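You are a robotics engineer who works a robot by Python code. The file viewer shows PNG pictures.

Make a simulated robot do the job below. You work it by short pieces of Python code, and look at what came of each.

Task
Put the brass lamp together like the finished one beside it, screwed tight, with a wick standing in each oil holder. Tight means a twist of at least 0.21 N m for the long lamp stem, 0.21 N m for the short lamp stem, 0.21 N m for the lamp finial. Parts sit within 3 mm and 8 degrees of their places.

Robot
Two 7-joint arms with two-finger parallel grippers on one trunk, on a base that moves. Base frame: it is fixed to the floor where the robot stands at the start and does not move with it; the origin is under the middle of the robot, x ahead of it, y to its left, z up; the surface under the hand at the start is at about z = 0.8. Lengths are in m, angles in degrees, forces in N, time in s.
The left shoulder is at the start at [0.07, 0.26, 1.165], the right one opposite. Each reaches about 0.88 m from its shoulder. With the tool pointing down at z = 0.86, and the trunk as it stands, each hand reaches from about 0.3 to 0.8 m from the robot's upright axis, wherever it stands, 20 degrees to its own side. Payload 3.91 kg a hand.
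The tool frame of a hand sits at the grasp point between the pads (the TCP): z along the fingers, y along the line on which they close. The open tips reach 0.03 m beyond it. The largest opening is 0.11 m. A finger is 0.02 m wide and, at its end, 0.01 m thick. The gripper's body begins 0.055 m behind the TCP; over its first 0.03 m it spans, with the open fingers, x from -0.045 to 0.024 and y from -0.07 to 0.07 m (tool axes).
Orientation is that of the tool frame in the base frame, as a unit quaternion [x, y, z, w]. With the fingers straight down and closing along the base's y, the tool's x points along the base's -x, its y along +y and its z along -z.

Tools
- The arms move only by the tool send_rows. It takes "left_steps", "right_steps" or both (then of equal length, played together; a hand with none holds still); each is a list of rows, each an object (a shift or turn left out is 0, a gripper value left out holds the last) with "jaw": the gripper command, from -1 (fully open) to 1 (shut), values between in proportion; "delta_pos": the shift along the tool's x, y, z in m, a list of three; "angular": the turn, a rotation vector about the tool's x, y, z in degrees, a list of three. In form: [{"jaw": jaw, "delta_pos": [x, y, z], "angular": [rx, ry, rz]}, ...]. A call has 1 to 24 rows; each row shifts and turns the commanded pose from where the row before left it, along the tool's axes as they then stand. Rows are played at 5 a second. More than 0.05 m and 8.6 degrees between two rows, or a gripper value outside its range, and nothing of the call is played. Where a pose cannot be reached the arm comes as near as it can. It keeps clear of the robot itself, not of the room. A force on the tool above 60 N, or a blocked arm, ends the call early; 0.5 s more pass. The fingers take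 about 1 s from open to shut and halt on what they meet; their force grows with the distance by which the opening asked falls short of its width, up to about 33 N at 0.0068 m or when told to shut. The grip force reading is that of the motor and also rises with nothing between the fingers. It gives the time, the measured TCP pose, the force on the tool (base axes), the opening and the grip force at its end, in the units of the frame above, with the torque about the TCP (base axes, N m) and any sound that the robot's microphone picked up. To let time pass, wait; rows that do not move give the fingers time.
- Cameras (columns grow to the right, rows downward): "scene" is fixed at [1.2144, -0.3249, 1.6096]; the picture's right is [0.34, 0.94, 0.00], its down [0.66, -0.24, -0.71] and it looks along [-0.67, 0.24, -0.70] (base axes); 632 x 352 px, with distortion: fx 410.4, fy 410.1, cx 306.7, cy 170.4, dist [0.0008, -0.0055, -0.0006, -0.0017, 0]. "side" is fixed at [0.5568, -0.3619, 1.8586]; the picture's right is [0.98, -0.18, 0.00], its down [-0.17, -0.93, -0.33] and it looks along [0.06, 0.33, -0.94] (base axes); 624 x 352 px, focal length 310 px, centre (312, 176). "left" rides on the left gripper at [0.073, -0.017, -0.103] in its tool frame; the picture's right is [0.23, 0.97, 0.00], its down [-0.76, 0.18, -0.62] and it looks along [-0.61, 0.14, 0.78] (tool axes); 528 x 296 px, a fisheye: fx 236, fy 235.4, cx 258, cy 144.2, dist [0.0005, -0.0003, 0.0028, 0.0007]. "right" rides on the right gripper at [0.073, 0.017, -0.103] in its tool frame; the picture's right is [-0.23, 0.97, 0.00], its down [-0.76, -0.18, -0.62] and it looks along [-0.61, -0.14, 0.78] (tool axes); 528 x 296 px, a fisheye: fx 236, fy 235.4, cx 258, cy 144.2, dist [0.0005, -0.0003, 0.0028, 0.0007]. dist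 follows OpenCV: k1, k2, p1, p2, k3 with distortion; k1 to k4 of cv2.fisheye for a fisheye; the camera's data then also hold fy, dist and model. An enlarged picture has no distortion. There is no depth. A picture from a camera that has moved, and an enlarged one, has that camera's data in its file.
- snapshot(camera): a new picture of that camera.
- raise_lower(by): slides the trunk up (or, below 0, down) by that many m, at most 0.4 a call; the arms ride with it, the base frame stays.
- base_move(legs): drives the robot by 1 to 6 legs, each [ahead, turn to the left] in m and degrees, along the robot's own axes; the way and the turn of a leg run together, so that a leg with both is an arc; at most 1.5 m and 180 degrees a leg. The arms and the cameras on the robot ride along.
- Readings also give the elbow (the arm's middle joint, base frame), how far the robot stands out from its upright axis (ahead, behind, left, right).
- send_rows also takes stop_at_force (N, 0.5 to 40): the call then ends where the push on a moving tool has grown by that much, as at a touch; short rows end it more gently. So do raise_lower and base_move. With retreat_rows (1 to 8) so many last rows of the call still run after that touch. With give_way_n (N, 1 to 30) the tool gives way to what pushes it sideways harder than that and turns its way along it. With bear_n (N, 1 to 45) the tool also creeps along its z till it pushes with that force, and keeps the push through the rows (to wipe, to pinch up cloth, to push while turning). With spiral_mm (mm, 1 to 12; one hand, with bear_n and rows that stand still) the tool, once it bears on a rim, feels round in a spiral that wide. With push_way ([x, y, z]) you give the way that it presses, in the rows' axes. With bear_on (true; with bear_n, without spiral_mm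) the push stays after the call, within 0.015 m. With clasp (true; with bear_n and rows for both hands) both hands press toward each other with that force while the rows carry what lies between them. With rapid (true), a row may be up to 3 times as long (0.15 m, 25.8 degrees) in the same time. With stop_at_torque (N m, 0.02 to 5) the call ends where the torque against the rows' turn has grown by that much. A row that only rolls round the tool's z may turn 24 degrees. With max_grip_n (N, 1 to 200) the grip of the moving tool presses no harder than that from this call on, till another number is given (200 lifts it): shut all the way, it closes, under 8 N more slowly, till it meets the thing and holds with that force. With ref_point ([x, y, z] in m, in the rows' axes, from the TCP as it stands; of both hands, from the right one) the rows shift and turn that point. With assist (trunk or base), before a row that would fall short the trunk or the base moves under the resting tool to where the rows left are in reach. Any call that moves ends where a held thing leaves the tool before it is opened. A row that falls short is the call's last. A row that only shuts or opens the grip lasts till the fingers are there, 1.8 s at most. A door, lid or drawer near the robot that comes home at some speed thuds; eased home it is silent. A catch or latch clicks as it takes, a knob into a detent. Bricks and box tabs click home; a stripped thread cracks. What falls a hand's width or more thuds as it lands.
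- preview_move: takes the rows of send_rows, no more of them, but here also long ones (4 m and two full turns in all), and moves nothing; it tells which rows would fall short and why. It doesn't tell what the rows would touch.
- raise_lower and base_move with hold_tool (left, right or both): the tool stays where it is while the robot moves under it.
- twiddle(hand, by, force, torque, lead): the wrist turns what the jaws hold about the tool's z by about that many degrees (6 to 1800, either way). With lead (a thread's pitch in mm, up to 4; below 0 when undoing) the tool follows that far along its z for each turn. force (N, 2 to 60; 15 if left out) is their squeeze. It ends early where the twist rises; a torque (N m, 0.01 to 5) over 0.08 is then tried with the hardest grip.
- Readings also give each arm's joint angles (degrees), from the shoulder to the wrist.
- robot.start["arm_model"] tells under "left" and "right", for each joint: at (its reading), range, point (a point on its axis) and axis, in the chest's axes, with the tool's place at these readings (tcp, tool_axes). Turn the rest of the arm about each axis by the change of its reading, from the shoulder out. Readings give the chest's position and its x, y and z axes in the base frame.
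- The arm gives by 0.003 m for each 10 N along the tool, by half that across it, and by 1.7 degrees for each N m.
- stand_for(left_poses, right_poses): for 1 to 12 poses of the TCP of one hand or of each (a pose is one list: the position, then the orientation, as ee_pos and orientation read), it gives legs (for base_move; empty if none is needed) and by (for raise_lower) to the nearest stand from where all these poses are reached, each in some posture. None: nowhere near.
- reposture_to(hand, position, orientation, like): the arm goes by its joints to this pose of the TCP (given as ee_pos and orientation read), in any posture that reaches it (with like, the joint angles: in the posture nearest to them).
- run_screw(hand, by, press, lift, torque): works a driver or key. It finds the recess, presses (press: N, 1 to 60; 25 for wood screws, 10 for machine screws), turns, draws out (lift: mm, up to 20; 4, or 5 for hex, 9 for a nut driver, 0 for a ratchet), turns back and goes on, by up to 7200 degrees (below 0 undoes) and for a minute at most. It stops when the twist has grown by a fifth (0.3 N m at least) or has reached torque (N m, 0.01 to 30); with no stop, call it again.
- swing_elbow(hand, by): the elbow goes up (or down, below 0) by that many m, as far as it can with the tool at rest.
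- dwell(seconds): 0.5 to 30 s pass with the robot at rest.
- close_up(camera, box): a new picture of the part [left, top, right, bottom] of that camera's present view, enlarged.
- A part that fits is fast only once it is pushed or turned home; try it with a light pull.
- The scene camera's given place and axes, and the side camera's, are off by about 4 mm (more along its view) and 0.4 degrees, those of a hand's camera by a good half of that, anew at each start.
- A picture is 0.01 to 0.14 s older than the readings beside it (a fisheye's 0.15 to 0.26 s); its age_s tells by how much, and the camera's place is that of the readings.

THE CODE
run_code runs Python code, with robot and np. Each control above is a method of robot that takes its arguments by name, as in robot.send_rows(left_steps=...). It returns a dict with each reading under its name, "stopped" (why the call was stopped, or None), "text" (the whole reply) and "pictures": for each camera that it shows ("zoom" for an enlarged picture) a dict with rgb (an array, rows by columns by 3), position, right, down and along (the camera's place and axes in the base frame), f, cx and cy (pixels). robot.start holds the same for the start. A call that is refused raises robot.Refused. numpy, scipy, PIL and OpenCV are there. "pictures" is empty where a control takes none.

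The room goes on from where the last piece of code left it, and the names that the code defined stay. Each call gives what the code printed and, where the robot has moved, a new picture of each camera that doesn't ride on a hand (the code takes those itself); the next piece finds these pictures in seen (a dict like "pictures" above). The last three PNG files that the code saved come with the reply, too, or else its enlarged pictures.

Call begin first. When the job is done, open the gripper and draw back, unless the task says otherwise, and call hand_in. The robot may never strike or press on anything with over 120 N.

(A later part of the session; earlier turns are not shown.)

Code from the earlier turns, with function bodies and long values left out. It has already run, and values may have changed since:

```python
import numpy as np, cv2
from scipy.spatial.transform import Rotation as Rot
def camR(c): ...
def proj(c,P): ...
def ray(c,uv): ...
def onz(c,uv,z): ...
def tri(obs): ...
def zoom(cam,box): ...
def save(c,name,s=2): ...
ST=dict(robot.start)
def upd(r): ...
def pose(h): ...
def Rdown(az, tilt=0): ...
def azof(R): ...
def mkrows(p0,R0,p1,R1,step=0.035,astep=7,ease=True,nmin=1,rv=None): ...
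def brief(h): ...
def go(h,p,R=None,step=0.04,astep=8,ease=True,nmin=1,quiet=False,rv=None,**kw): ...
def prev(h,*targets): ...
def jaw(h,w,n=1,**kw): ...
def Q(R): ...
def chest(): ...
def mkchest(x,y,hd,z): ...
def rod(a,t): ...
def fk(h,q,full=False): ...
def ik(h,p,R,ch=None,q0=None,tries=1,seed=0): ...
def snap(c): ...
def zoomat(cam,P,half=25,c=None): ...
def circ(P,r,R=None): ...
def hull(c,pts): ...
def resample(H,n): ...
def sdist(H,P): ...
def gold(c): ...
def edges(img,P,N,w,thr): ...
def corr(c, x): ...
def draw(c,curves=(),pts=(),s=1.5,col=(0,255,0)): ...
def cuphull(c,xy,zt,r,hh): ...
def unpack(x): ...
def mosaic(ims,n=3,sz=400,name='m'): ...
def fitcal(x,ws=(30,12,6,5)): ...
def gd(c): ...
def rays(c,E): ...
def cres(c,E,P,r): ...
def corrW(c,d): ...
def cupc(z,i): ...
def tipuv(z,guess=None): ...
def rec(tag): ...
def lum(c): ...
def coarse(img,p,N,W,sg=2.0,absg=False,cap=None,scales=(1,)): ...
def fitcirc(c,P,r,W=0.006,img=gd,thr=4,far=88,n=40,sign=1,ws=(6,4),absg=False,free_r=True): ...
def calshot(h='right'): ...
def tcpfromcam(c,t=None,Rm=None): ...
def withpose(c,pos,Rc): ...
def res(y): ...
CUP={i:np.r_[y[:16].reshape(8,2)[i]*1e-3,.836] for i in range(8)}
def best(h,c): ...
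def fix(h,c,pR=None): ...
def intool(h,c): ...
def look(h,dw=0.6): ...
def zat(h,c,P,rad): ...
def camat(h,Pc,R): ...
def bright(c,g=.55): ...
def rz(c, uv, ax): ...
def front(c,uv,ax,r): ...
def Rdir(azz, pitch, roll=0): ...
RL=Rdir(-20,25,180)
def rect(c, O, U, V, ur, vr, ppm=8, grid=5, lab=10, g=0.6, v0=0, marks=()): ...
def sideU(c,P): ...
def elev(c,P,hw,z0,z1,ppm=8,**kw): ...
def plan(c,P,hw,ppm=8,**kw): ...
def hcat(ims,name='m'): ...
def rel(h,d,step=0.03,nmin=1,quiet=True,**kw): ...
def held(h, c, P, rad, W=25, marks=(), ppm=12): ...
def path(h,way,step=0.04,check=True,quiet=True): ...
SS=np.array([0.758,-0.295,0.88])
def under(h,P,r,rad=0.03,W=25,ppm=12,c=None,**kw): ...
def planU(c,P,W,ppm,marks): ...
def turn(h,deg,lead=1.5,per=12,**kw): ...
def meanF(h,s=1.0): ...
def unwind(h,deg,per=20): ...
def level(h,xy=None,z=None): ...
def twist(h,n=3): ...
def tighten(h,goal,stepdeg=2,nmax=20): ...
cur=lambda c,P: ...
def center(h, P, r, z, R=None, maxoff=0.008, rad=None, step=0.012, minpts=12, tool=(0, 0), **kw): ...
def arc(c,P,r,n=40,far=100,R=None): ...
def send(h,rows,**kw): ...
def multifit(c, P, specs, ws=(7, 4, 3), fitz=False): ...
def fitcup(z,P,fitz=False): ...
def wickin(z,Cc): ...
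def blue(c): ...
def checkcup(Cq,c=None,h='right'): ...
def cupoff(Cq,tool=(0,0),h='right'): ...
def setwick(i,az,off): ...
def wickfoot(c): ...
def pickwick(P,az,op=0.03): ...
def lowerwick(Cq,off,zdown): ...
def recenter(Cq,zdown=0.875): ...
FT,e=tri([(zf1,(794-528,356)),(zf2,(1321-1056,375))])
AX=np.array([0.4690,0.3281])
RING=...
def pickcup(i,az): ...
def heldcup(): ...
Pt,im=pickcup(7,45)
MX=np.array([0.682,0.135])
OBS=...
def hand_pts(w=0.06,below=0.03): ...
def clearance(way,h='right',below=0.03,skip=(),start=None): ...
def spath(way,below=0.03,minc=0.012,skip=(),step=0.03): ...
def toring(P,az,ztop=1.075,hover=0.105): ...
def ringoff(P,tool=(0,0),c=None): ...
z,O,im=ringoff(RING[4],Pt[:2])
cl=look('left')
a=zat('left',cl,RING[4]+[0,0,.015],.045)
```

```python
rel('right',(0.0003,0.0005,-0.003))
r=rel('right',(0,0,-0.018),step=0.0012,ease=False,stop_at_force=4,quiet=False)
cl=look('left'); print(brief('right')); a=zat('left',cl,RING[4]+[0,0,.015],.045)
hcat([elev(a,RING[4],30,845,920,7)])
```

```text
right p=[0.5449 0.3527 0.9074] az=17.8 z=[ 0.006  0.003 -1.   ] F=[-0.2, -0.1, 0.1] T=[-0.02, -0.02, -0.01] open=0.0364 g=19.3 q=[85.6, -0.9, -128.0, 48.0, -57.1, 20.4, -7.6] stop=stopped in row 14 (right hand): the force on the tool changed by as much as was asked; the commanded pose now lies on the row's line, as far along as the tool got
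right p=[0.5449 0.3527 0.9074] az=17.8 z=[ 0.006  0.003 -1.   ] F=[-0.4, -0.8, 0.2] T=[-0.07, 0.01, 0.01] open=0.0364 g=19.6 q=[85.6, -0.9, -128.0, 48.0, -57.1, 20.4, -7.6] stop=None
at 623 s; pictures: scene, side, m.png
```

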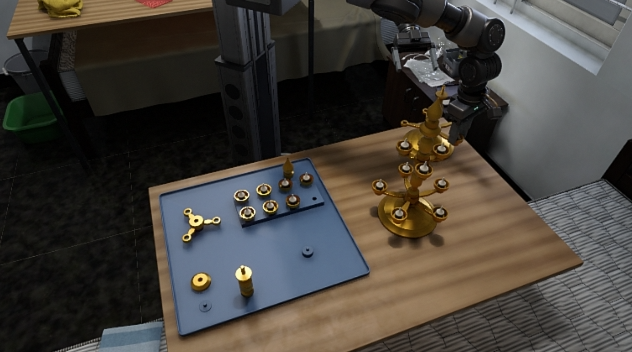

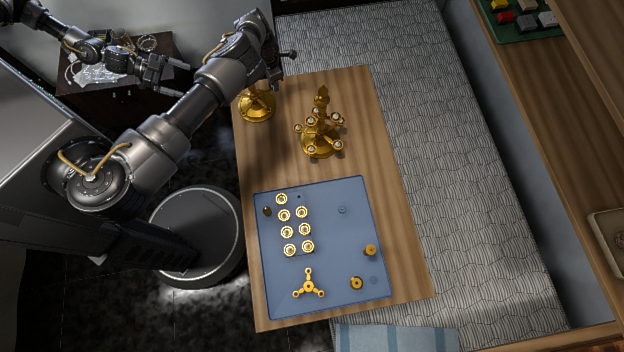

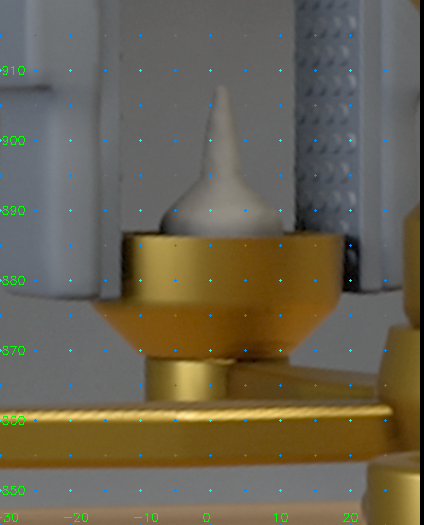

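```python
for k in RING: RING[k][2]=0.868
def release(P,up=0.06):
    jaw('right',0.05); rel('right',(0,0,up),step=0.015)
    c=look('right'); Cq=P+[0,0,.018]; z=zat('right',c,Cq,0.03)
    P_,E,n=multifit(z,Cq,[(.0159,0,-80,lum,0,3),(.0159,0,80,lum,0,3),(.01835,0,80,lum,0,3)],ws=(14,7,4,3))
    o=wickin(z,P_); print('  seated cup',((P_-Cq)[:2]*1e3).round(1),n,'wick',None if not o else (((o[0]-P_)[:2]*1e3).round(1),o[3]))
    return plan(z,P_+[0,0,.0005],24,9,marks=[(0,0,18.35),(0,0,8.75)])
def back(az=45,ztop=1.075):
    p0,R0=pose('right'); a0=azof(R0); amid=np.clip(a0,-60,60)
    spath([((*p0[:2],ztop),R0),((0.44,0.23,ztop),Rdown(amid)),((0.455,0.13,1.06),Rdown((amid+az)/2)),((0.51,-0.03,0.99),Rdown(az))],step=0.045)
im0=release(RING[4]); back()
Pt,im1=pickcup(3,45); toring(RING[0],90)
z,O,im=ringoff(RING[0],Pt[:2]); mosaic([im0,im1,im],3,448)
```

```text
seated cup [0.4 0.3] 112 wick (array([ 0.6, -1. ]), np.int64(38))
  clearance (0.031, 'stud', [-0.046, 0.0, -0.055], [0.546, 0.354, 0.966])
right p=[ 0.5117 -0.0299  0.9901] az=44.9 z=[-0.003  0.001 -1.   ] F=[0.0, -0.1, 0.1] T=[0.02, -0.03, 0.02] open=0.0503 g=0.2 q=[100.6, 61.5, -122.7, 134.1, -69.2, -12.2, -22.2] stop=None elbow [0.598, -0.2309, 1.3424]
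right p=[ 0.5081 -0.0712  0.8974] az=44.9 z=[-0.003  0.001 -1.   ] F=[0.0, 0.2, 1.3] T=[0.0, 0.02, -0.03] open=0.0503 g=0.0 q=[79.0, 65.6, -120.5, 124.3, -57.1, -25.4, -38.8] stop=None elbow [0.5884, -0.2585, 1.283]
  cup off [-0.4  0.3] 77 z 0.8975
  cup off [0.1 0.7] 45 z 0.8693
  cup off [-0.4 -1.2] 72 z 0.8575
  grip 0.0365 17.9 [-0.9, -0.3, -0.1]
  cup in tool [-1.4 -0.2 21.2] 96 wick [-0.7 -0.3] [0.1, -0.2, 0.2]
  clearance (0.014, 'stud', [0.0, 0.0, 0.052], [0.457, 0.334, 1.075])
right p=[0.4669 0.4075 0.9749] az=89.8 z=[-0.001 -0.001 -1.   ] F=[-0.7, 0.3, 0.0] T=[0.0, 0.02, -0.01] open=0.0365 g=17.8 q=[92.1, -9.5, -125.4, 50.8, -62.2, 23.4, -70.6] stop=None elbow [0.4385, 0.1785, 1.3237]
at 653 s; pictures: scene, side, m.png
```

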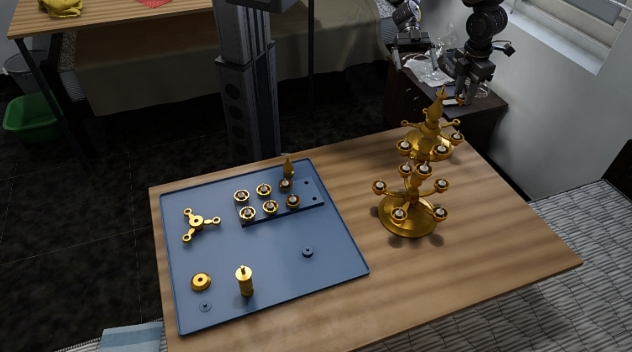

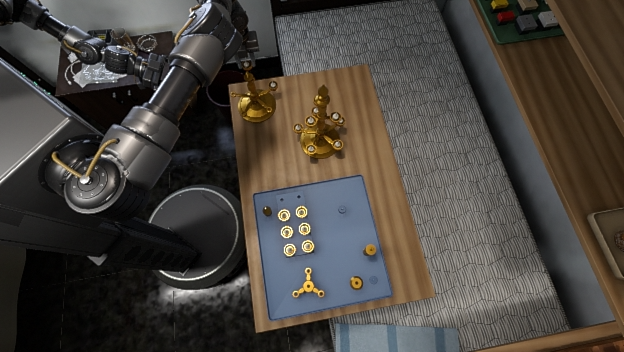

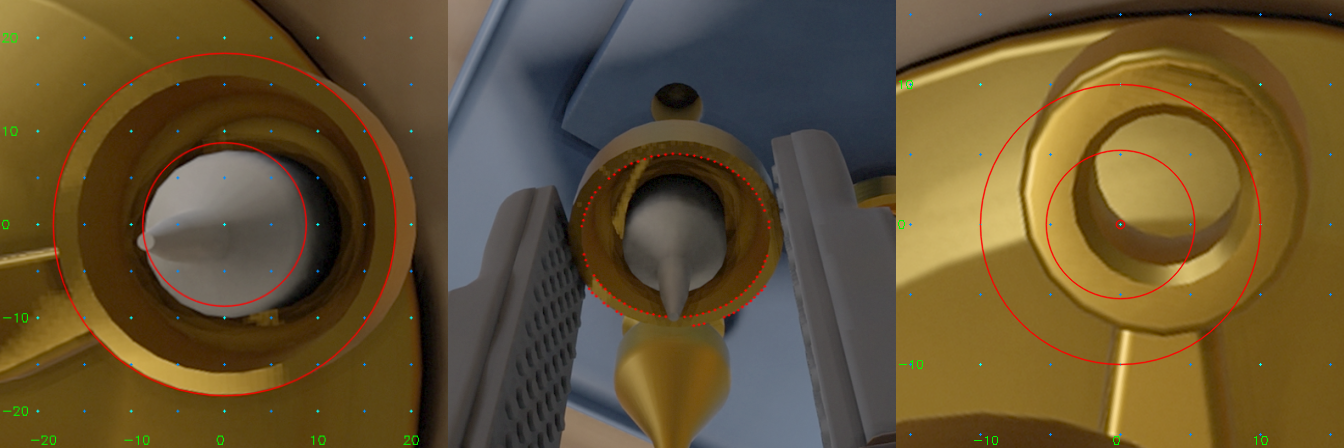

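```python
def near(P,dxy):
    rel('right',(dxy[0]*1e-3,dxy[1]*1e-3,P[2]+0.058-z['tcp'][0][2]),step=0.015,quiet=False)
    z2,O,im=ringoff(P,Pt[:2]); print(O-P)
    cl=look('left'); a=zat('left',cl,P+[0,0,.015],.045); print('left u',sideU(a,P))
    hcat([im,elev(a,P,30,P[2]*1e3-20,P[2]*1e3+50,7)])
def seat(P,dxy=(0,0)):
    rel('right',(dxy[0]*1e-3,dxy[1]*1e-3,-0.004))
    r=rel('right',(0,0,-0.021),step=0.0012,ease=False,stop_at_force=4,quiet=False)
    cl=look('left'); a=zat('left',cl,P+[0,0,.015],.045); h=pose('right')[0][2]-Pt[2]-0.018-P[2]; print('  height over seat',round(h*1e3,1),ST['right_contact_force'])
    im=elev(a,P,30,P[2]*1e3-20,P[2]*1e3+50,7)
    if h>0.003 or not r['stopped']: hcat([im]); raise RuntimeError('not seated')
    return im
near(RING[0],(3.1,2.2))
```

```text
right p=[0.4699 0.4078 0.9269] az=89.8 z=[-0.001 -0.001 -1.   ] F=[0.1, 0.8, 0.1] T=[-0.01, -0.03, -0.01] open=0.0365 g=18.2 q=[86.0, -12.4, -129.9, 42.0, -58.7, 25.0, -73.2] stop=None
[ 0.0017 -0.0012  0.    ]
left u [-0.0573 -0.9984  0.    ]
at 656 s; pictures: scene, side, m.png
```

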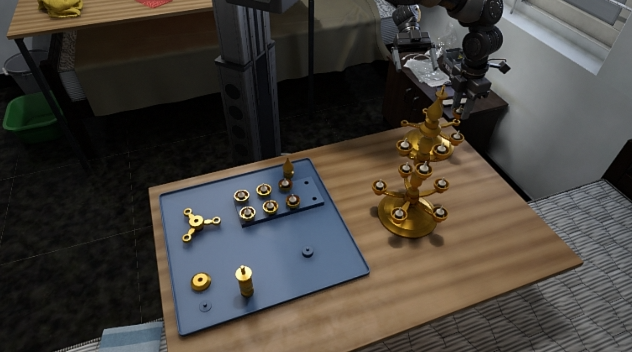

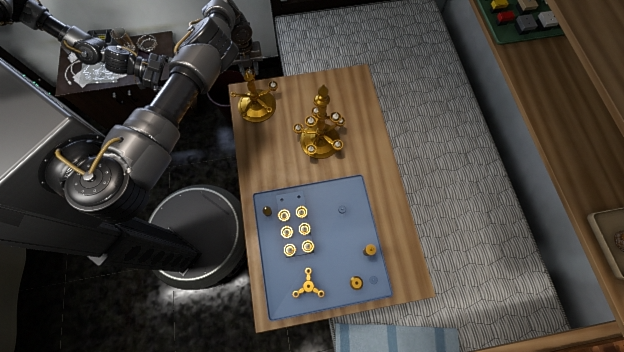

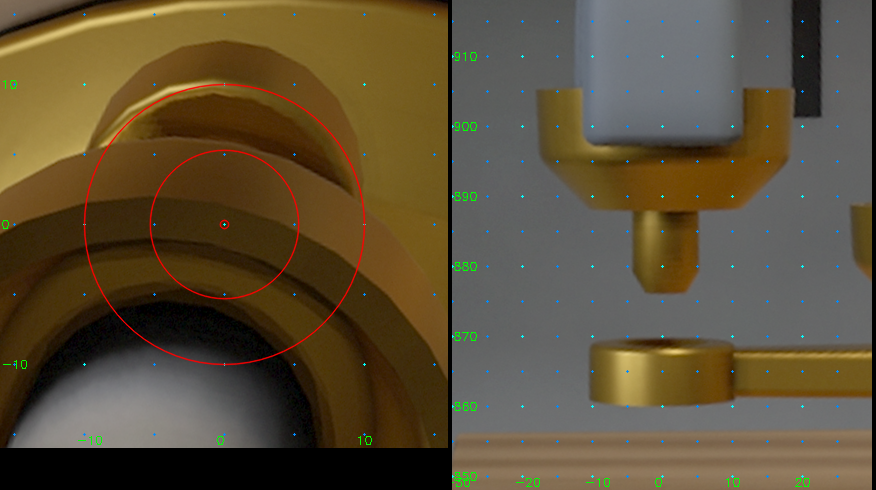

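```python
ims=seat(RING[0],(-0.7,0.5)); im0=release(RING[0]); back(ztop=1.075)
Pt,im1=pickcup(6,45); toring(RING[1],150,ztop=1.085)
z,O,im=ringoff(RING[1],Pt[:2]); hcat([ims,im0,im])
```

```text
right p=[0.4696 0.4099 0.9065] az=89.8 z=[ 0.001 -0.001 -1.   ] F=[0.3, 1.1, -0.3] T=[0.01, -0.02, 0.01] open=0.0365 g=18.0 q=[83.3, -14.0, -132.3, 37.7, -57.2, 26.4, -74.1] stop=stopped in row 15 (right hand): the force on the tool changed by as much as was asked; the commanded pose now lies on the row's line, as far along as the tool got
  height over seat -0.7 [-0.4, 1.1, 0.4]
  seated cup [1.2 0.4] 115 wick (array([-0.4, -0.6]), np.int64(34))
  clearance (0.034, 'stud', [0.0, 0.0, 0.03], [0.456, 0.328, 1.075])
right p=[ 0.5089 -0.0307  0.9859] az=45.5 z=[-0.004  0.005 -1.   ] F=[-0.8, -0.5, -0.7] T=[0.0, 0.01, 0.0] open=0.0504 g=0.1 q=[100.0, 61.3, -124.5, 133.6, -67.1, -13.6, -23.8] stop=None elbow [0.5996, -0.2273, 1.3468]
right p=[ 0.5674 -0.1301  0.8949] az=44.9 z=[ 0.  0. -1.] F=[-0.6, -0.6, 0.7] T=[0.01, 0.01, 0.01] open=0.0504 g=0.1 q=[87.9, 75.7, -127.9, 116.4, -53.4, -17.1, -56.0] stop=None elbow [0.5631, -0.3195, 1.3001]
  cup off [0.2 0.6] 73 z 0.895
  cup off [0.3 0.6] 66 z 0.8728
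  cup off [-0.8  0.9] 49 z 0.8561
  cup off [-0.3 -0.6] 61 z 0.8563
  grip 0.0363 17.1 [-0.1, -0.1, 1.4]
  cup in tool [-1.1 -0.2 20.4] 105 wick [-0.8 -0.5] [0.0, -0.1, -0.8]
  clearance (0.033, 'stud', [-0.046, 0.025, -0.055], [0.393, 0.353, 0.973])
right p=[0.3938 0.3524 0.9736] az=150.0 z=[ 0.001 -0.002 -1.   ] F=[-0.2, 0.3, -0.4] T=[-0.05, 0.0, -0.02] open=0.0363 g=17.5 q=[98.6, -5.0, -126.8, 81.9, -53.8, 13.5, -107.8] stop=None elbow [0.4607, 0.1596, 1.3642]
at 695 s; pictures: scene, side, m.png
```

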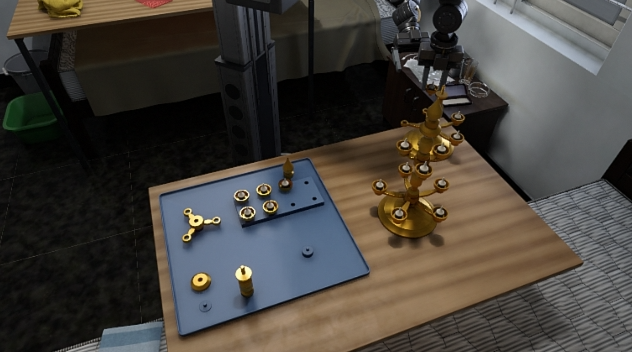

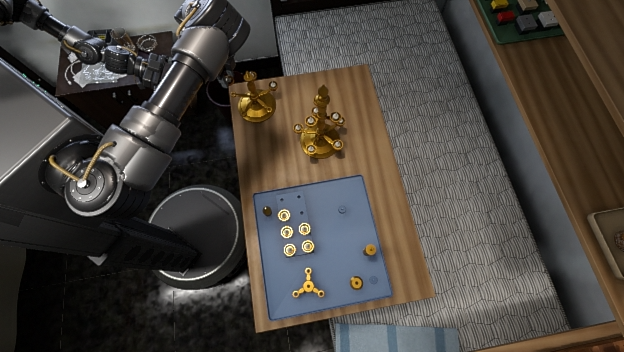

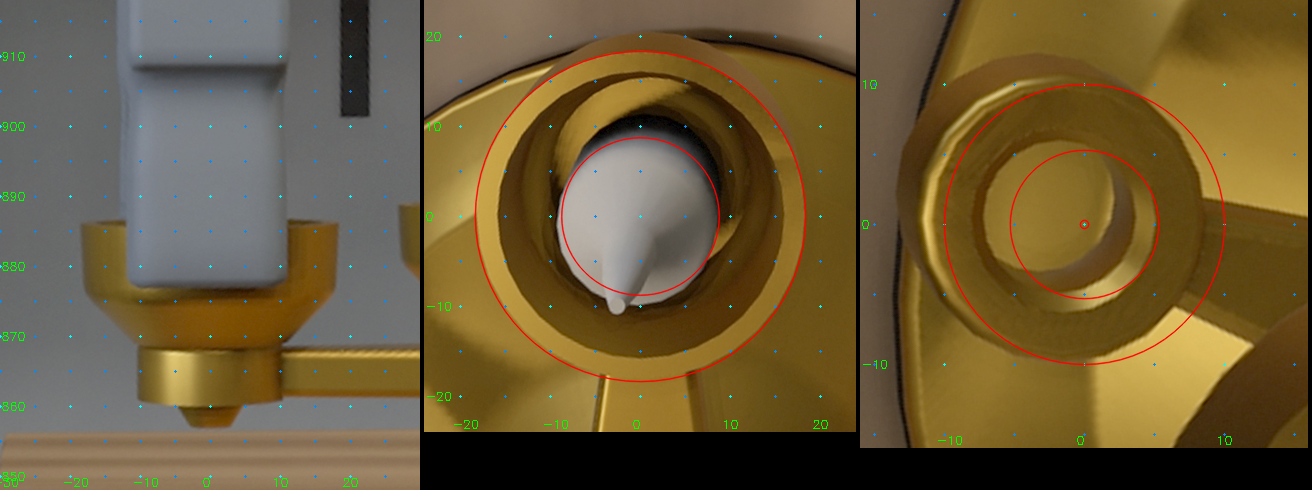

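```python
near(RING[1],(-1.5,0.3))
```

```text
right p=[0.3926 0.3521 0.9271] az=150.0 z=[ 0.003 -0.003 -1.   ] F=[-0.3, 0.0, -0.1] T=[0.02, -0.01, -0.02] open=0.0363 g=17.4 q=[92.0, -5.7, -126.9, 76.8, -54.2, 10.0, -111.2] stop=None
[ 0.0018 -0.0006  0.    ]
left u [-0.2439 -0.9698  0.    ]
at 697 s; pictures: scene, side, m.png
```

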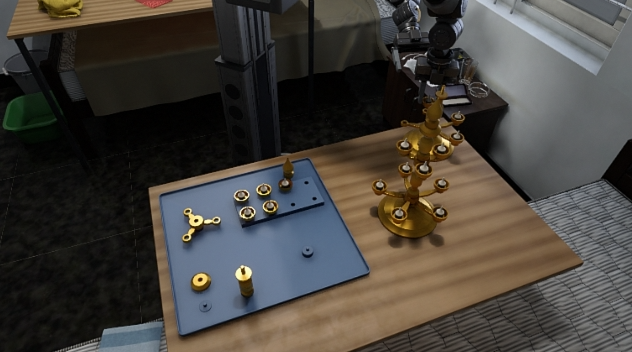

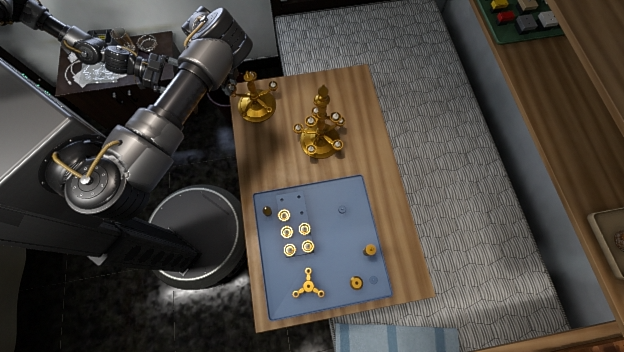

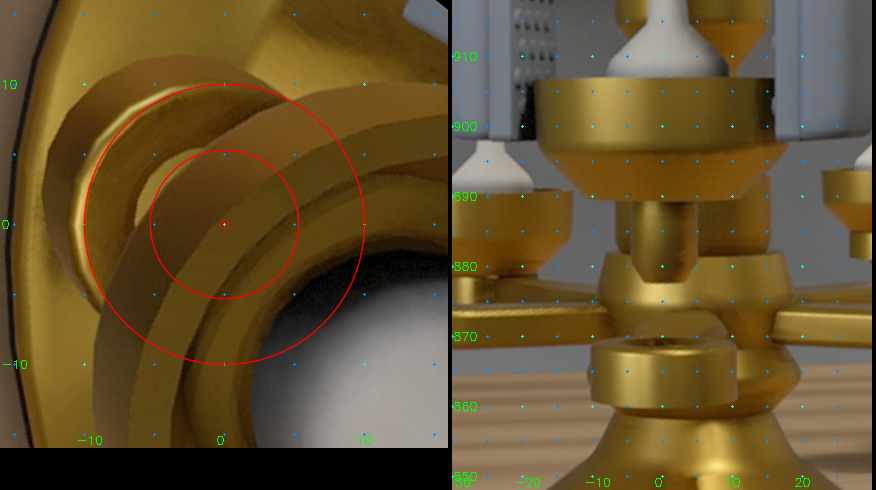

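```python
ims=seat(RING[1],(-0.6,0.0)); im0=release(RING[1]); back(az=-20,ztop=1.075)
Pt,im1=pickcup(2,-45); toring(RING[2],-112,ztop=1.085)
z,O,im=ringoff(RING[2],Pt[:2]); hcat([ims,im0,im])
```

```text
right p=[0.3919 0.3517 0.9063] az=150.0 z=[ 0.003 -0.003 -1.   ] F=[0.3, 0.5, 0.6] T=[-0.03, -0.05, 0.0] open=0.0363 g=17.8 q=[89.6, -6.4, -128.0, 74.5, -53.1, 9.1, -112.2] stop=stopped in row 16 (right hand): the force on the tool changed by as much as was asked; the commanded pose now lies on the row's line, as far along as the tool got
  height over seat -0.1 [1.0, 0.3, 0.3]
  seated cup [ 0.5 -0.7] 106 wick (array([ 0.4, -0.8]), np.int64(36))
  clearance (0.03, 'stud', [-0.046, 0.025, -0.055], [0.393, 0.353, 0.967])
right p=[ 0.5126 -0.0285  0.9902] az=-19.8 z=[ 0.008 -0.001 -1.   ] F=[0.2, -0.1, -0.1] T=[0.02, 0.01, -0.03] open=0.0505 g=0.2 q=[97.3, 61.4, -120.5, 133.1, -69.8, -13.9, 41.9] stop=None elbow [0.6006, -0.2276, 1.3406]
right p=[ 0.507  -0.1308  0.8957] az=-44.9 z=[-0.003 -0.001 -1.   ] F=[-0.2, -0.2, 0.7] T=[0.01, 0.0, 0.0] open=0.0505 g=0.0 q=[79.7, 76.0, -123.3, 126.1, -54.0, -25.8, 41.1] stop=None elbow [0.5618, -0.3232, 1.2906]
  cup off [0.  0.9] 66 z 0.8941
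  cup off [ 1. -0.] 70 z 0.873
  cup off [-0.  -1.2] 61 z 0.8558
  cup off [-0.6  1.3] 72 z 0.8565
  grip 0.0362 17.4 [-0.4, -0.9, 0.3]
  cup in tool [-0.8 -0.2 21. ] 105 wick [-0.   0.5] [-0.4, 0.0, -0.6]
  clearance (0.031, 'finial', [-0.011, 0.028, 0.03], [0.508, -0.13, 0.907])
right p=[0.4223 0.2627 0.9737] az=-112.0 z=[ 0.002  0.004 -1.   ] F=[0.6, 0.1, -0.2] T=[-0.01, 0.01, 0.01] open=0.0362 g=18.1 q=[94.5, 11.5, -117.0, 100.2, -63.5, -0.4, 153.7] stop=None elbow [0.5352, 0.0889, 1.3457]
at 738 s; pictures: scene, side, m.png
```

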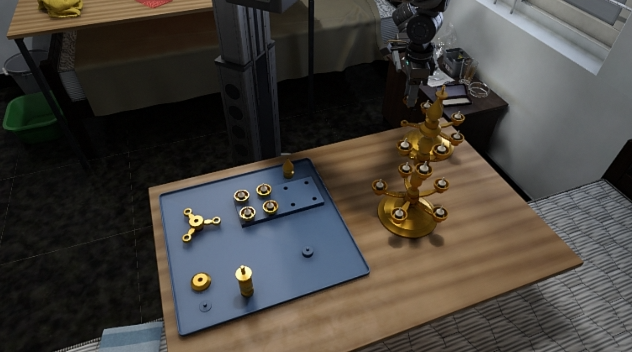

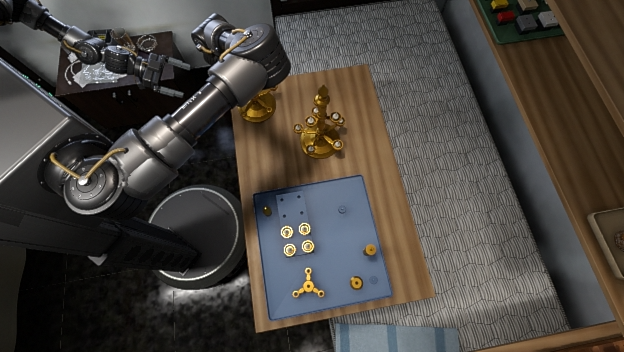

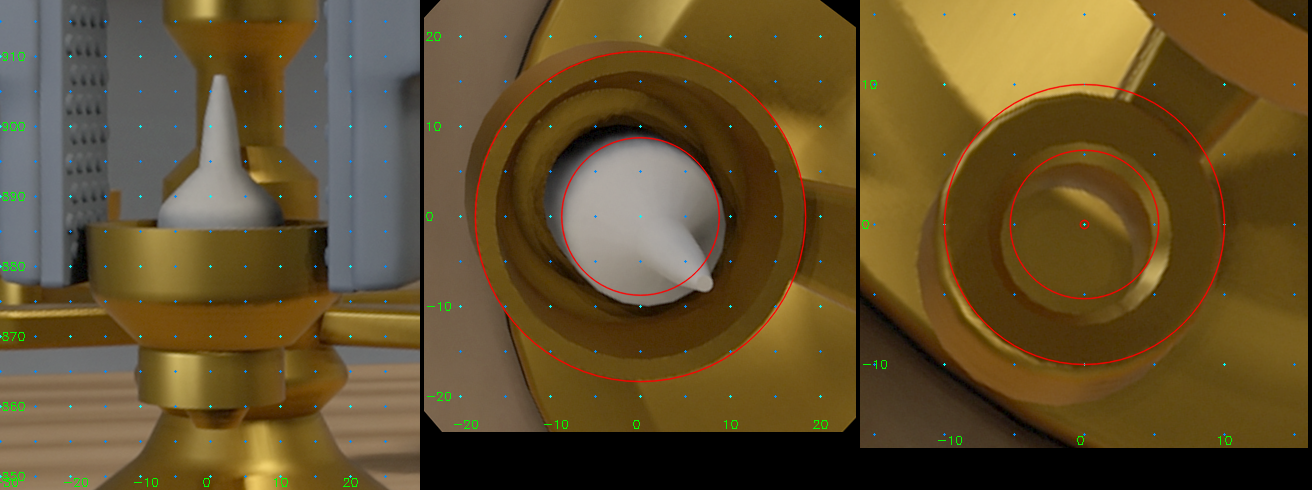

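```python
near(RING[2],(-0.3,-0.7))
```

```text
right p=[0.4223 0.2614 0.9262] az=-112.0 z=[ 0.002  0.004 -1.   ] F=[-0.5, 0.4, -2.1] T=[-0.03, -0.02, 0.01] open=0.0362 g=17.3 q=[89.7, 10.4, -120.0, 96.1, -60.1, -3.6, 151.0] stop=None
[ 0.0004 -0.0015  0.    ]
left u [-0.4452 -0.8954  0.    ]
at 741 s; pictures: scene, side, m.png
```

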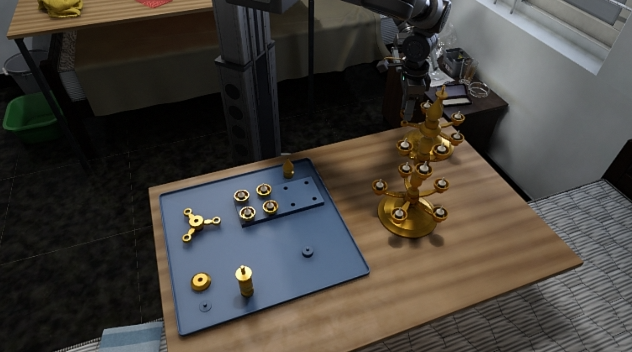

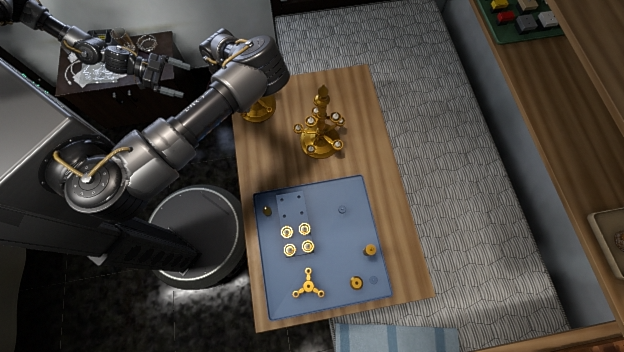

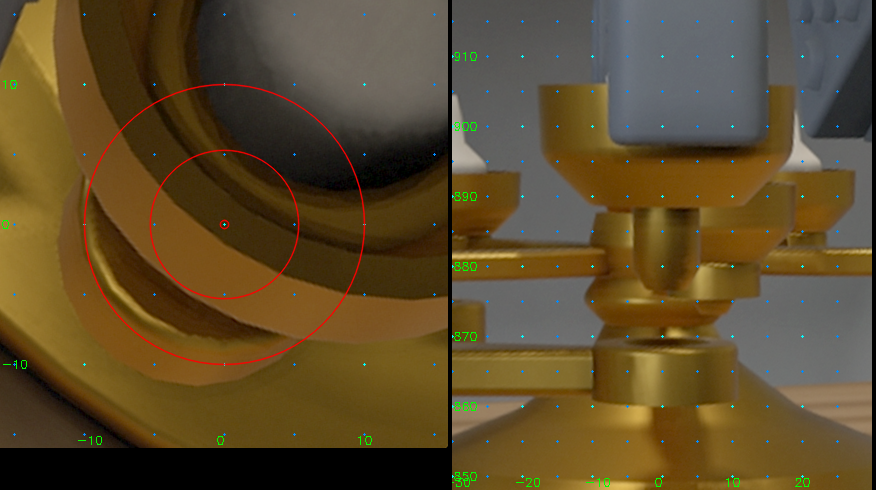

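```python
ims=seat(RING[2],(0.0,0.6)); im0=release(RING[2]); back(az=-30,ztop=1.06)
Pt,im1=pickcup(5,-45); toring(RING[3],-70,ztop=1.06)
z,O,im=ringoff(RING[3],Pt[:2]); hcat([ims,im0,im])
```

```text
right p=[0.4225 0.2618 0.9072] az=-112.0 z=[ 0.002  0.004 -1.   ] F=[0.8, -0.1, 0.6] T=[0.0, -0.01, 0.0] open=0.0362 g=17.7 q=[87.4, 9.8, -120.6, 93.7, -59.1, -4.7, 149.3] stop=stopped in row 15 (right hand): the force on the tool changed by as much as was asked; the commanded pose now lies on the row's line, as far along as the tool got
  height over seat 0.2 [0.9, -0.8, 0.5]
  seated cup [0.7 0.2] 102 wick (array([-0.5, -0. ]), np.int64(37))
  clearance (0.03, 'stud', [-0.046, -0.025, -0.055], [0.422, 0.263, 0.967])
right p=[ 0.51   -0.0299  0.9899] az=-29.8 z=[-0.002 -0.001 -1.   ] F=[-0.8, 0.1, 0.4] T=[0.04, 0.0, 0.0] open=0.0502 g=0.1 q=[99.3, 60.6, -124.6, 133.1, -67.0, -14.1, 51.8] stop=None elbow [0.6, -0.2247, 1.3523]
right p=[ 0.5688 -0.1863  0.8952] az=-45.0 z=[ 0.005  0.002 -1.   ] F=[0.5, -0.8, -0.1] T=[-0.02, -0.02, 0.0] open=0.0502 g=0.0 q=[85.1, 84.5, -126.7, 115.1, -51.2, -16.9, 23.5] stop=None elbow [0.5331, -0.3684, 1.3075]
  cup off [-1.  -1.4] 73 z 0.895
  cup off [0.5 0.1] 74 z 0.8721
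  cup off [0.6 0.2] 76 z 0.8564
  grip 0.0363 18.0 [-1.2, 0.1, 0.6]
  cup in tool [ 0.3 -0.2 19.7] 108 wick [0.  0.8] [0.3, -0.1, -1.3]
  clearance (0.031, 'stud', [-0.046, 0.025, -0.055], [0.516, 0.263, 0.973])
right p=[0.5169 0.2638 0.9754] az=-69.9 z=[ 0.004  0.002 -1.   ] F=[-0.2, -0.3, -0.6] T=[0.02, -0.01, 0.03] open=0.0363 g=17.8 q=[94.5, 17.2, -118.4, 87.3, -63.1, 5.3, 94.0] stop=None elbow [0.5574, 0.0559, 1.3437]
at 777 s; pictures: scene, side, m.png
```

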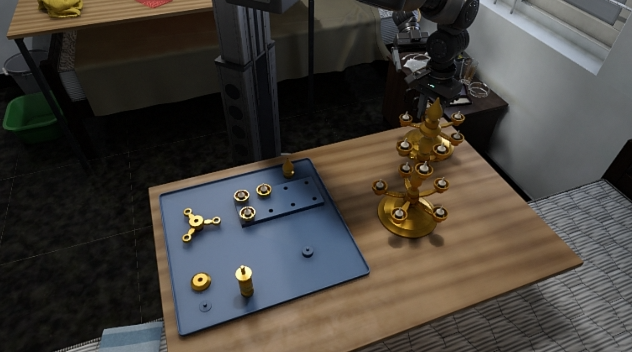

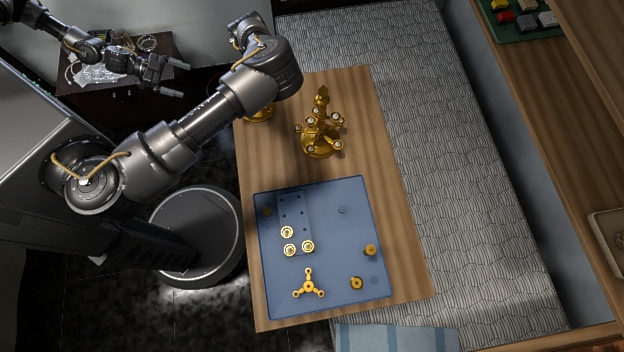

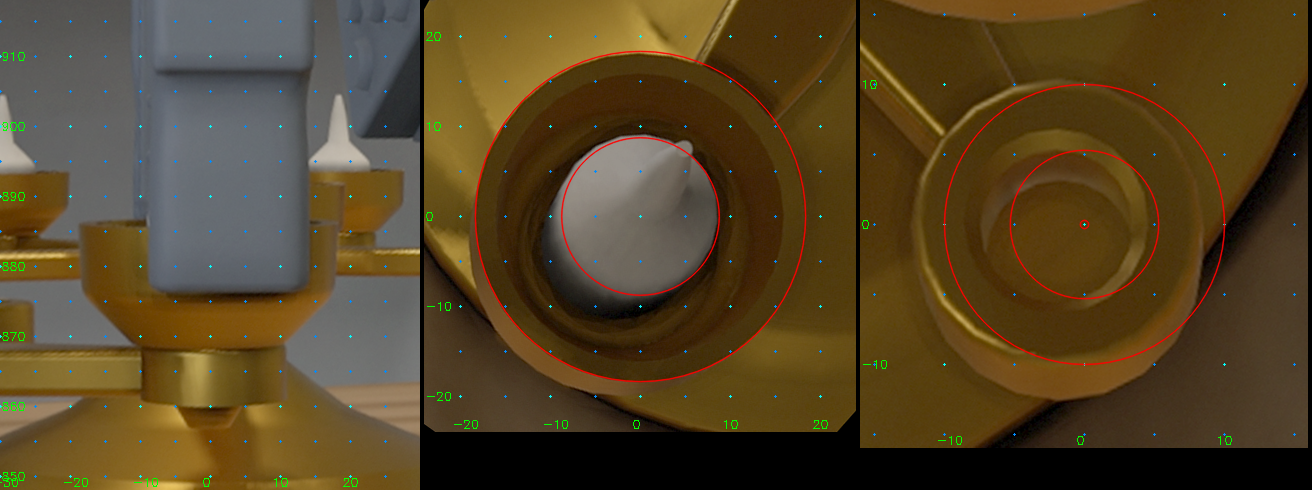

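```python
p,R=pose('right'); cl_=clearance([((p[0],p[1],0.905),R)],skip=('stud','stem')); print(cl_)
if cl_[0]>0.02: near(RING[3],(-1.9,0.3))
```

```text
(0.063, 'm3', [0.088, 0.02, -0.115], [0.517, 0.264, 0.929])
right p=[0.5171 0.2642 0.9262] az=-69.9 z=[ 0.004  0.002 -1.   ] F=[0.2, 0.3, -0.7] T=[0.01, 0.0, 0.01] open=0.0363 g=18.3 q=[91.4, 15.6, -121.6, 84.2, -59.0, 4.1, 93.1] stop=None
[0.0008 0.0005 0.    ]
left u [-0.362  -0.9322  0.    ]
at 780 s; pictures: scene, side, m.png
```

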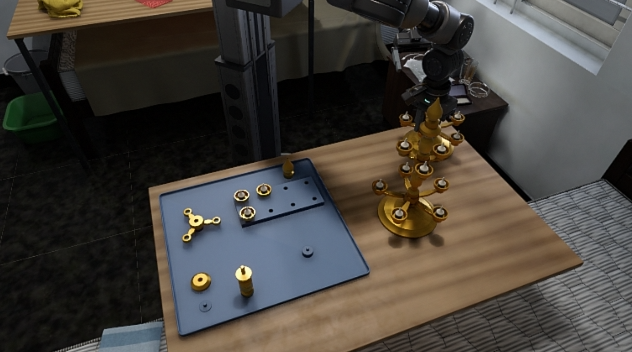

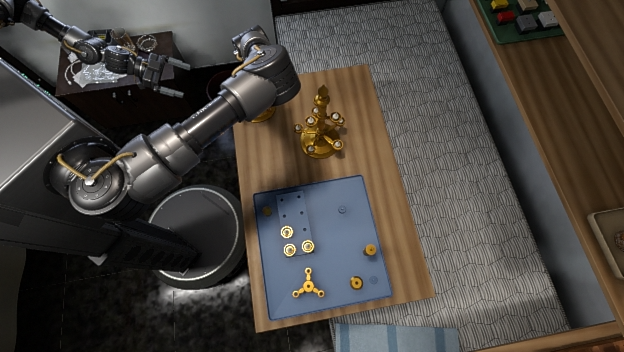

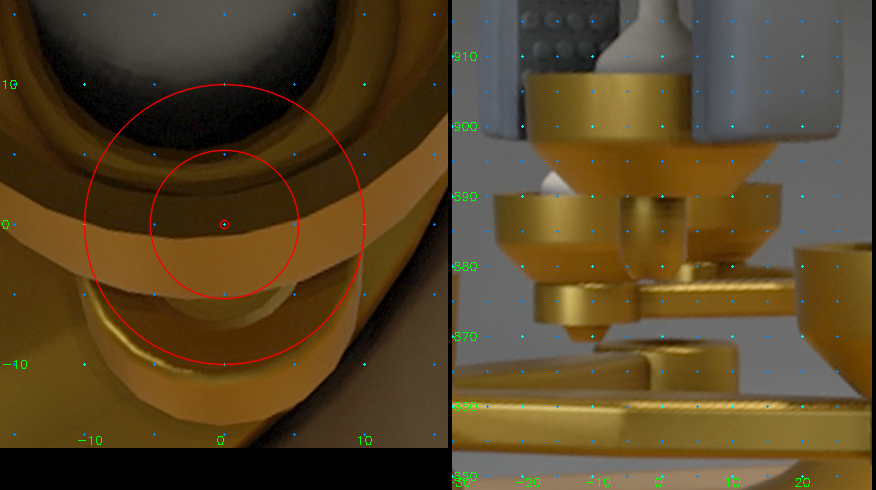

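```python
ims=seat(RING[3],(-0.5,-1.4)); im0=release(RING[3]); back(az=-30,ztop=1.06)
H3=np.array([0.5487,-0.3648,0.8316])
spath([((0.54,-0.2,0.97),Rdown(-40)),((0.55,-0.36,0.915),Rdown(-40))])
c=look('right'); z3=zat('right',c,H3,0.07)
hcat([ims,im0,plan(z3,[*H3[:2],.8235],65,4.5,grid=10,lab=20)]); save(plan(z3,H3,25,12,marks=[(0,0,16),(0,0,5.5)]),'h',1)
```

```text
right p=[0.5149 0.2609 0.9051] az=-69.9 z=[ 0.004  0.002 -1.   ] F=[-0.6, -0.1, 1.6] T=[-0.02, 0.06, -0.02] open=0.0363 g=18.6 q=[89.0, 15.2, -122.0, 82.4, -57.8, 2.8, 92.1] stop=stopped in row 16 (right hand): the force on the tool changed by as much as was asked; the commanded pose now lies on the row's line, as far along as the tool got
  height over seat -0.6 [0.5, -0.1, 0.7]
  seated cup [-0.5 -0.7] 80 wick (array([-0.7, -0.5]), np.int64(38))
  clearance (0.029, 'stud', [-0.046, 0.025, -0.055], [0.516, 0.262, 0.966])
right p=[ 0.5096 -0.0292  0.9882] az=-29.9 z=[ 0.001  0.002 -1.   ] F=[0.5, 0.5, -0.4] T=[-0.01, 0.01, -0.02] open=0.0504 g=0.0 q=[101.9, 60.7, -125.1, 134.3, -67.6, -12.7, 52.9] stop=None elbow [0.6015, -0.2246, 1.3431]
  clearance (0.082, 'finial', [-0.011, 0.035, 0.03], [0.52, -0.086, 0.982])
right p=[ 0.549  -0.3608  0.915 ] az=-40.0 z=[-0.001  0.004 -1.   ] F=[-0.1, 0.9, -0.9] T=[0.01, -0.02, 0.01] open=0.0504 g=0.0 q=[93.0, 112.7, -125.2, 107.5, -59.1, -10.2, -14.0] stop=None elbow [0.3913, -0.4834, 1.3059]
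at 798 s; pictures: scene, side, m.png, h.png
```

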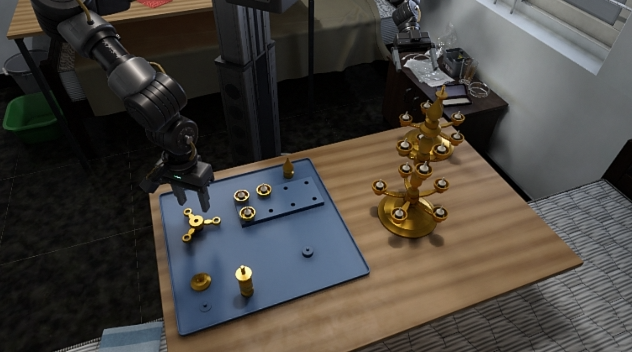

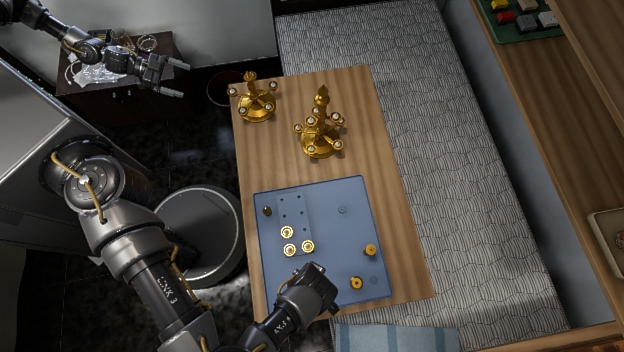

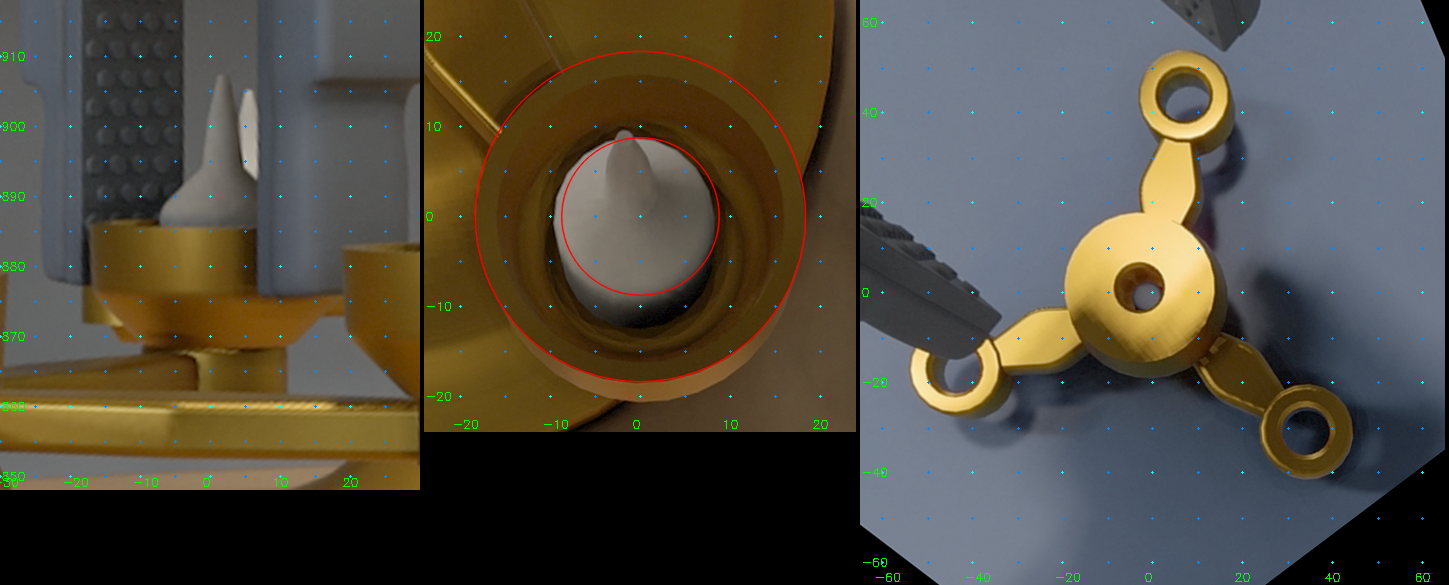

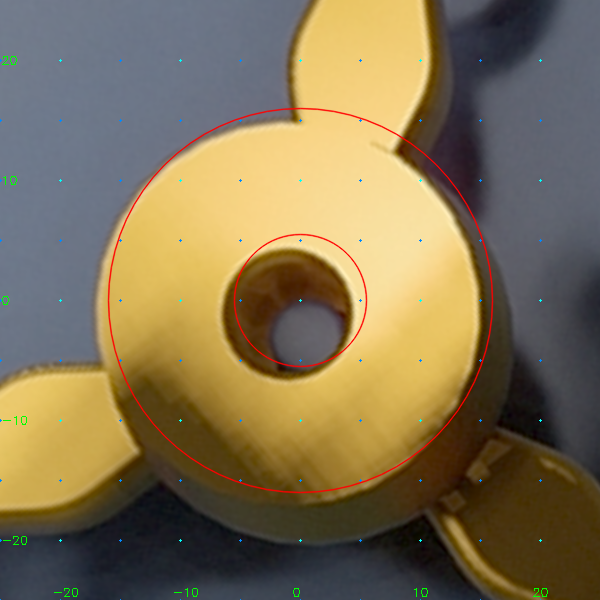

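```python
def watch(zc,dist=0.27,azz=-15):
    R=Rdir(azz,25,180); a=np.radians(azz); p=camat('left',(AX[0]-dist*np.cos(a),AX[1]-dist*np.sin(a),zc),R); return p,R
p,R=watch(1.02); print(p,ik('left',p,R,q0=ST['left_joint angles']))
path('left',[((pose('left')[0][0],pose('left')[0][1],p[2]),R),(p,R)])
H3=np.array([0.5477,-0.3659,0.8316]); R=Rdown(-39.9)
jaw('right',0.043); go('right',(*H3[:2],0.88),R,step=0.02,quiet=True)
_,im=center('right',H3,.016,0.865,R)
_,im=center('right',H3,.016,0.859)
r=rel('right',(0,0,-0.009),step=0.001,ease=False,stop_at_force=3,quiet=False)
o,O,im,z=under('right',H3,.016); hcat([im,bright(z['rgb'])])
```

```text
[0.3331 0.3824 1.0391] (array([ 47.,  40., -70., 118., -22., -26.,  65.]), 0.0, 26.0, array([-0.11,  0.56,  1.13]))
left p=[0.3336 0.3819 1.0386] az=164.9 z=[ 0.877 -0.235 -0.418] F=[0.7, 0.3, 0.3] T=[-0.02, 0.0, -0.01] open=0.1103 g=0.0 q=[71.6, 40.0, -107.6, 118.3, 3.4, -24.8, 71.0] stop=None elbow [-0.0726, 0.5963, 1.2224]
fit [ 0.5467 -0.366   0.8316] 15.94 29 offset mm [ 0.3 -0.4  0. ] tcp [ 0.5461 -0.3656  0.8808] [ 0.006 -0.001 -1.   ]
fit [ 0.5481 -0.3655  0.8316] 15.84 29 offset mm [0.  0.2 0. ] tcp [ 0.5481 -0.3658  0.8643] [-0.002  0.003 -1.   ]
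right p=[ 0.5489 -0.366   0.8524] az=-39.9 z=[-0.003  0.003 -1.   ] F=[-0.6, 0.3, 1.4] T=[0.02, 0.01, 0.01] open=0.0434 g=0.0 q=[99.2, 107.6, -144.6, 100.2, -45.0, -9.9, -16.5] stop=stopped in row 8 (right hand): the force on the tool changed by as much as was asked; the commanded pose now lies on the row's line, as far along as the tool got
fit [ 0.5487 -0.3666  0.8316] 15.93 30 offset mm [0.8 0.  0. ] tcp [ 0.548  -0.3667  0.8528] [-0.001  0.003 -1.   ]
at 808 s; pictures: scene, side, m.png
```

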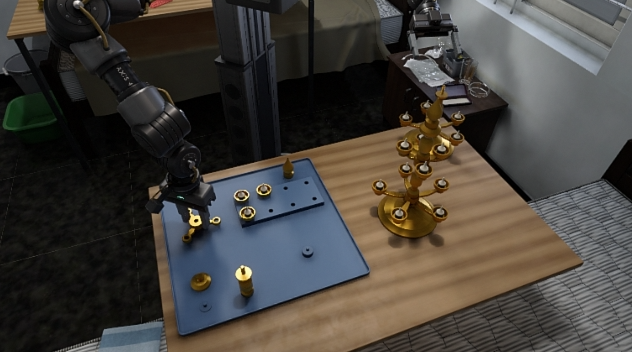

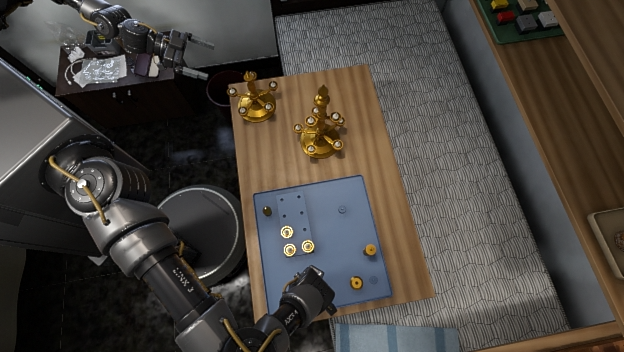

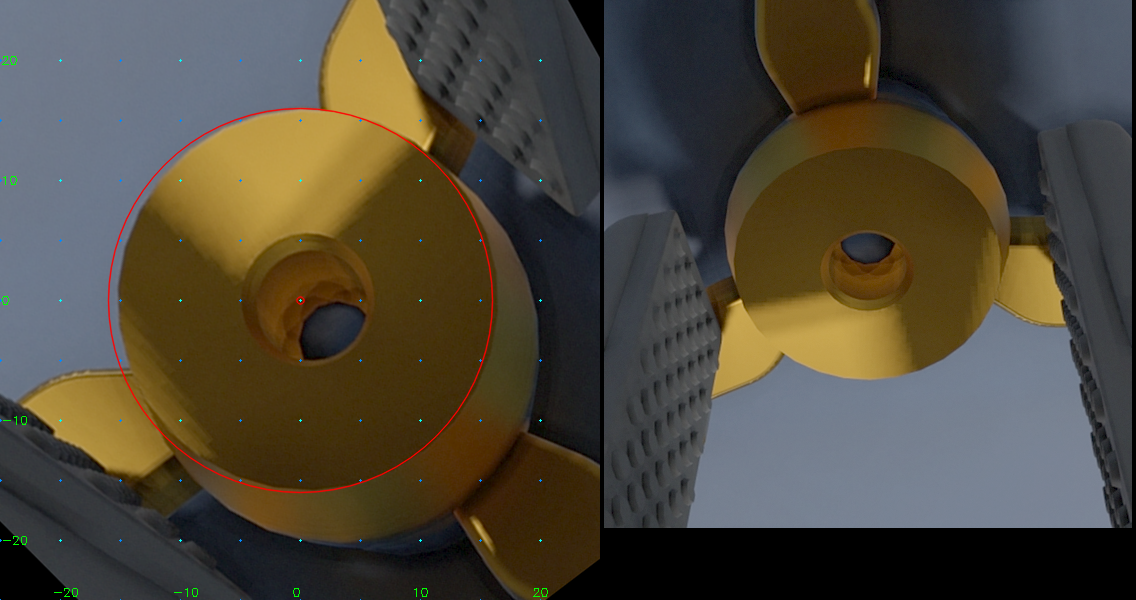

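```python
send('right',[{'jaw':1}],max_grip_n=200); print(brief('right'))
rel('right',(0,0,0.03),step=0.008,quiet=False)
c=look('right'); zt,im0=held('right',c,(0,0,0.0215),0.035,W=22,ppm=10,marks=[(0,0,16),(0,0,5.5)])
spath([((0.548,-0.36,0.95),Rdown(-40)),((0.55,-0.18,0.97),Rdown(0)),((0.51,-0.03,1.0),Rdown(40)),((0.455,0.13,1.07),Rdown(70)),((0.455,0.22,1.09),Rdown(90)),((*AX,1.09),Rdown(90))],below=0.04)
go('right',(*AX,1.056),Rdown(90),step=0.015)
c=look('right'); cl=look('left'); S1_=np.array([*AX,1.009])
a=zat('left',cl,S1_,.04); zt,im=held('right',c,(0,0,0.0215),0.035,W=22,ppm=10,marks=[(0,0,16),(0,0,5.5)]); z=zat('right',c,[*AX,0.99],.03)
print(c['tcp'][0],sideU(a,S1_)); hcat([elev(a,S1_,30,975,1045,8),im,planU(z,[*AX,0.9825],22,10,[(0,0,16)])])
```

```text
right p=[ 0.5488 -0.3661  0.8522] az=-39.9 z=[-0.003  0.003 -1.   ] F=[-0.3, -0.4, 0.7] T=[0.03, -0.02, 0.0] open=0.0342 g=33.0 q=[99.2, 107.6, -144.7, 100.2, -45.0, -9.8, -16.5] stop=None
right p=[ 0.547  -0.3686  0.8832] az=-39.9 z=[-0.005  0.004 -1.   ] F=[-1.0, -0.3, -2.2] T=[-0.01, -0.02, -0.02] open=0.0342 g=33.0 q=[94.7, 110.6, -133.9, 103.6, -51.7, -10.0, -16.2] stop=None
  clearance (0.038, 'stud', [0.0, 0.0, 0.04], [0.468, 0.319, 1.09])
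right p=[0.4699 0.3272 1.0873] az=89.8 z=[-0.003 -0.003 -1.   ] F=[0.0, 0.5, -1.9] T=[-0.01, 0.03, -0.06] open=0.0342 g=32.8 q=[106.6, 7.1, -115.6, 84.2, -68.2, 18.9, -59.0] stop=None elbow [0.5101, 0.1001, 1.425]
right p=[0.4671 0.3277 1.0543] az=90.3 z=[ 0.004 -0.004 -1.   ] F=[-0.1, 0.7, -1.5] T=[0.0, -0.01, -0.03] open=0.0342 g=32.7 q=[103.5, 6.5, -116.8, 83.7, -66.7, 15.9, -59.3] stop=None
[0.4677 0.3283 1.0549] [-0.2585 -0.966   0.    ]
at 824 s; pictures: scene, side, m.png
```

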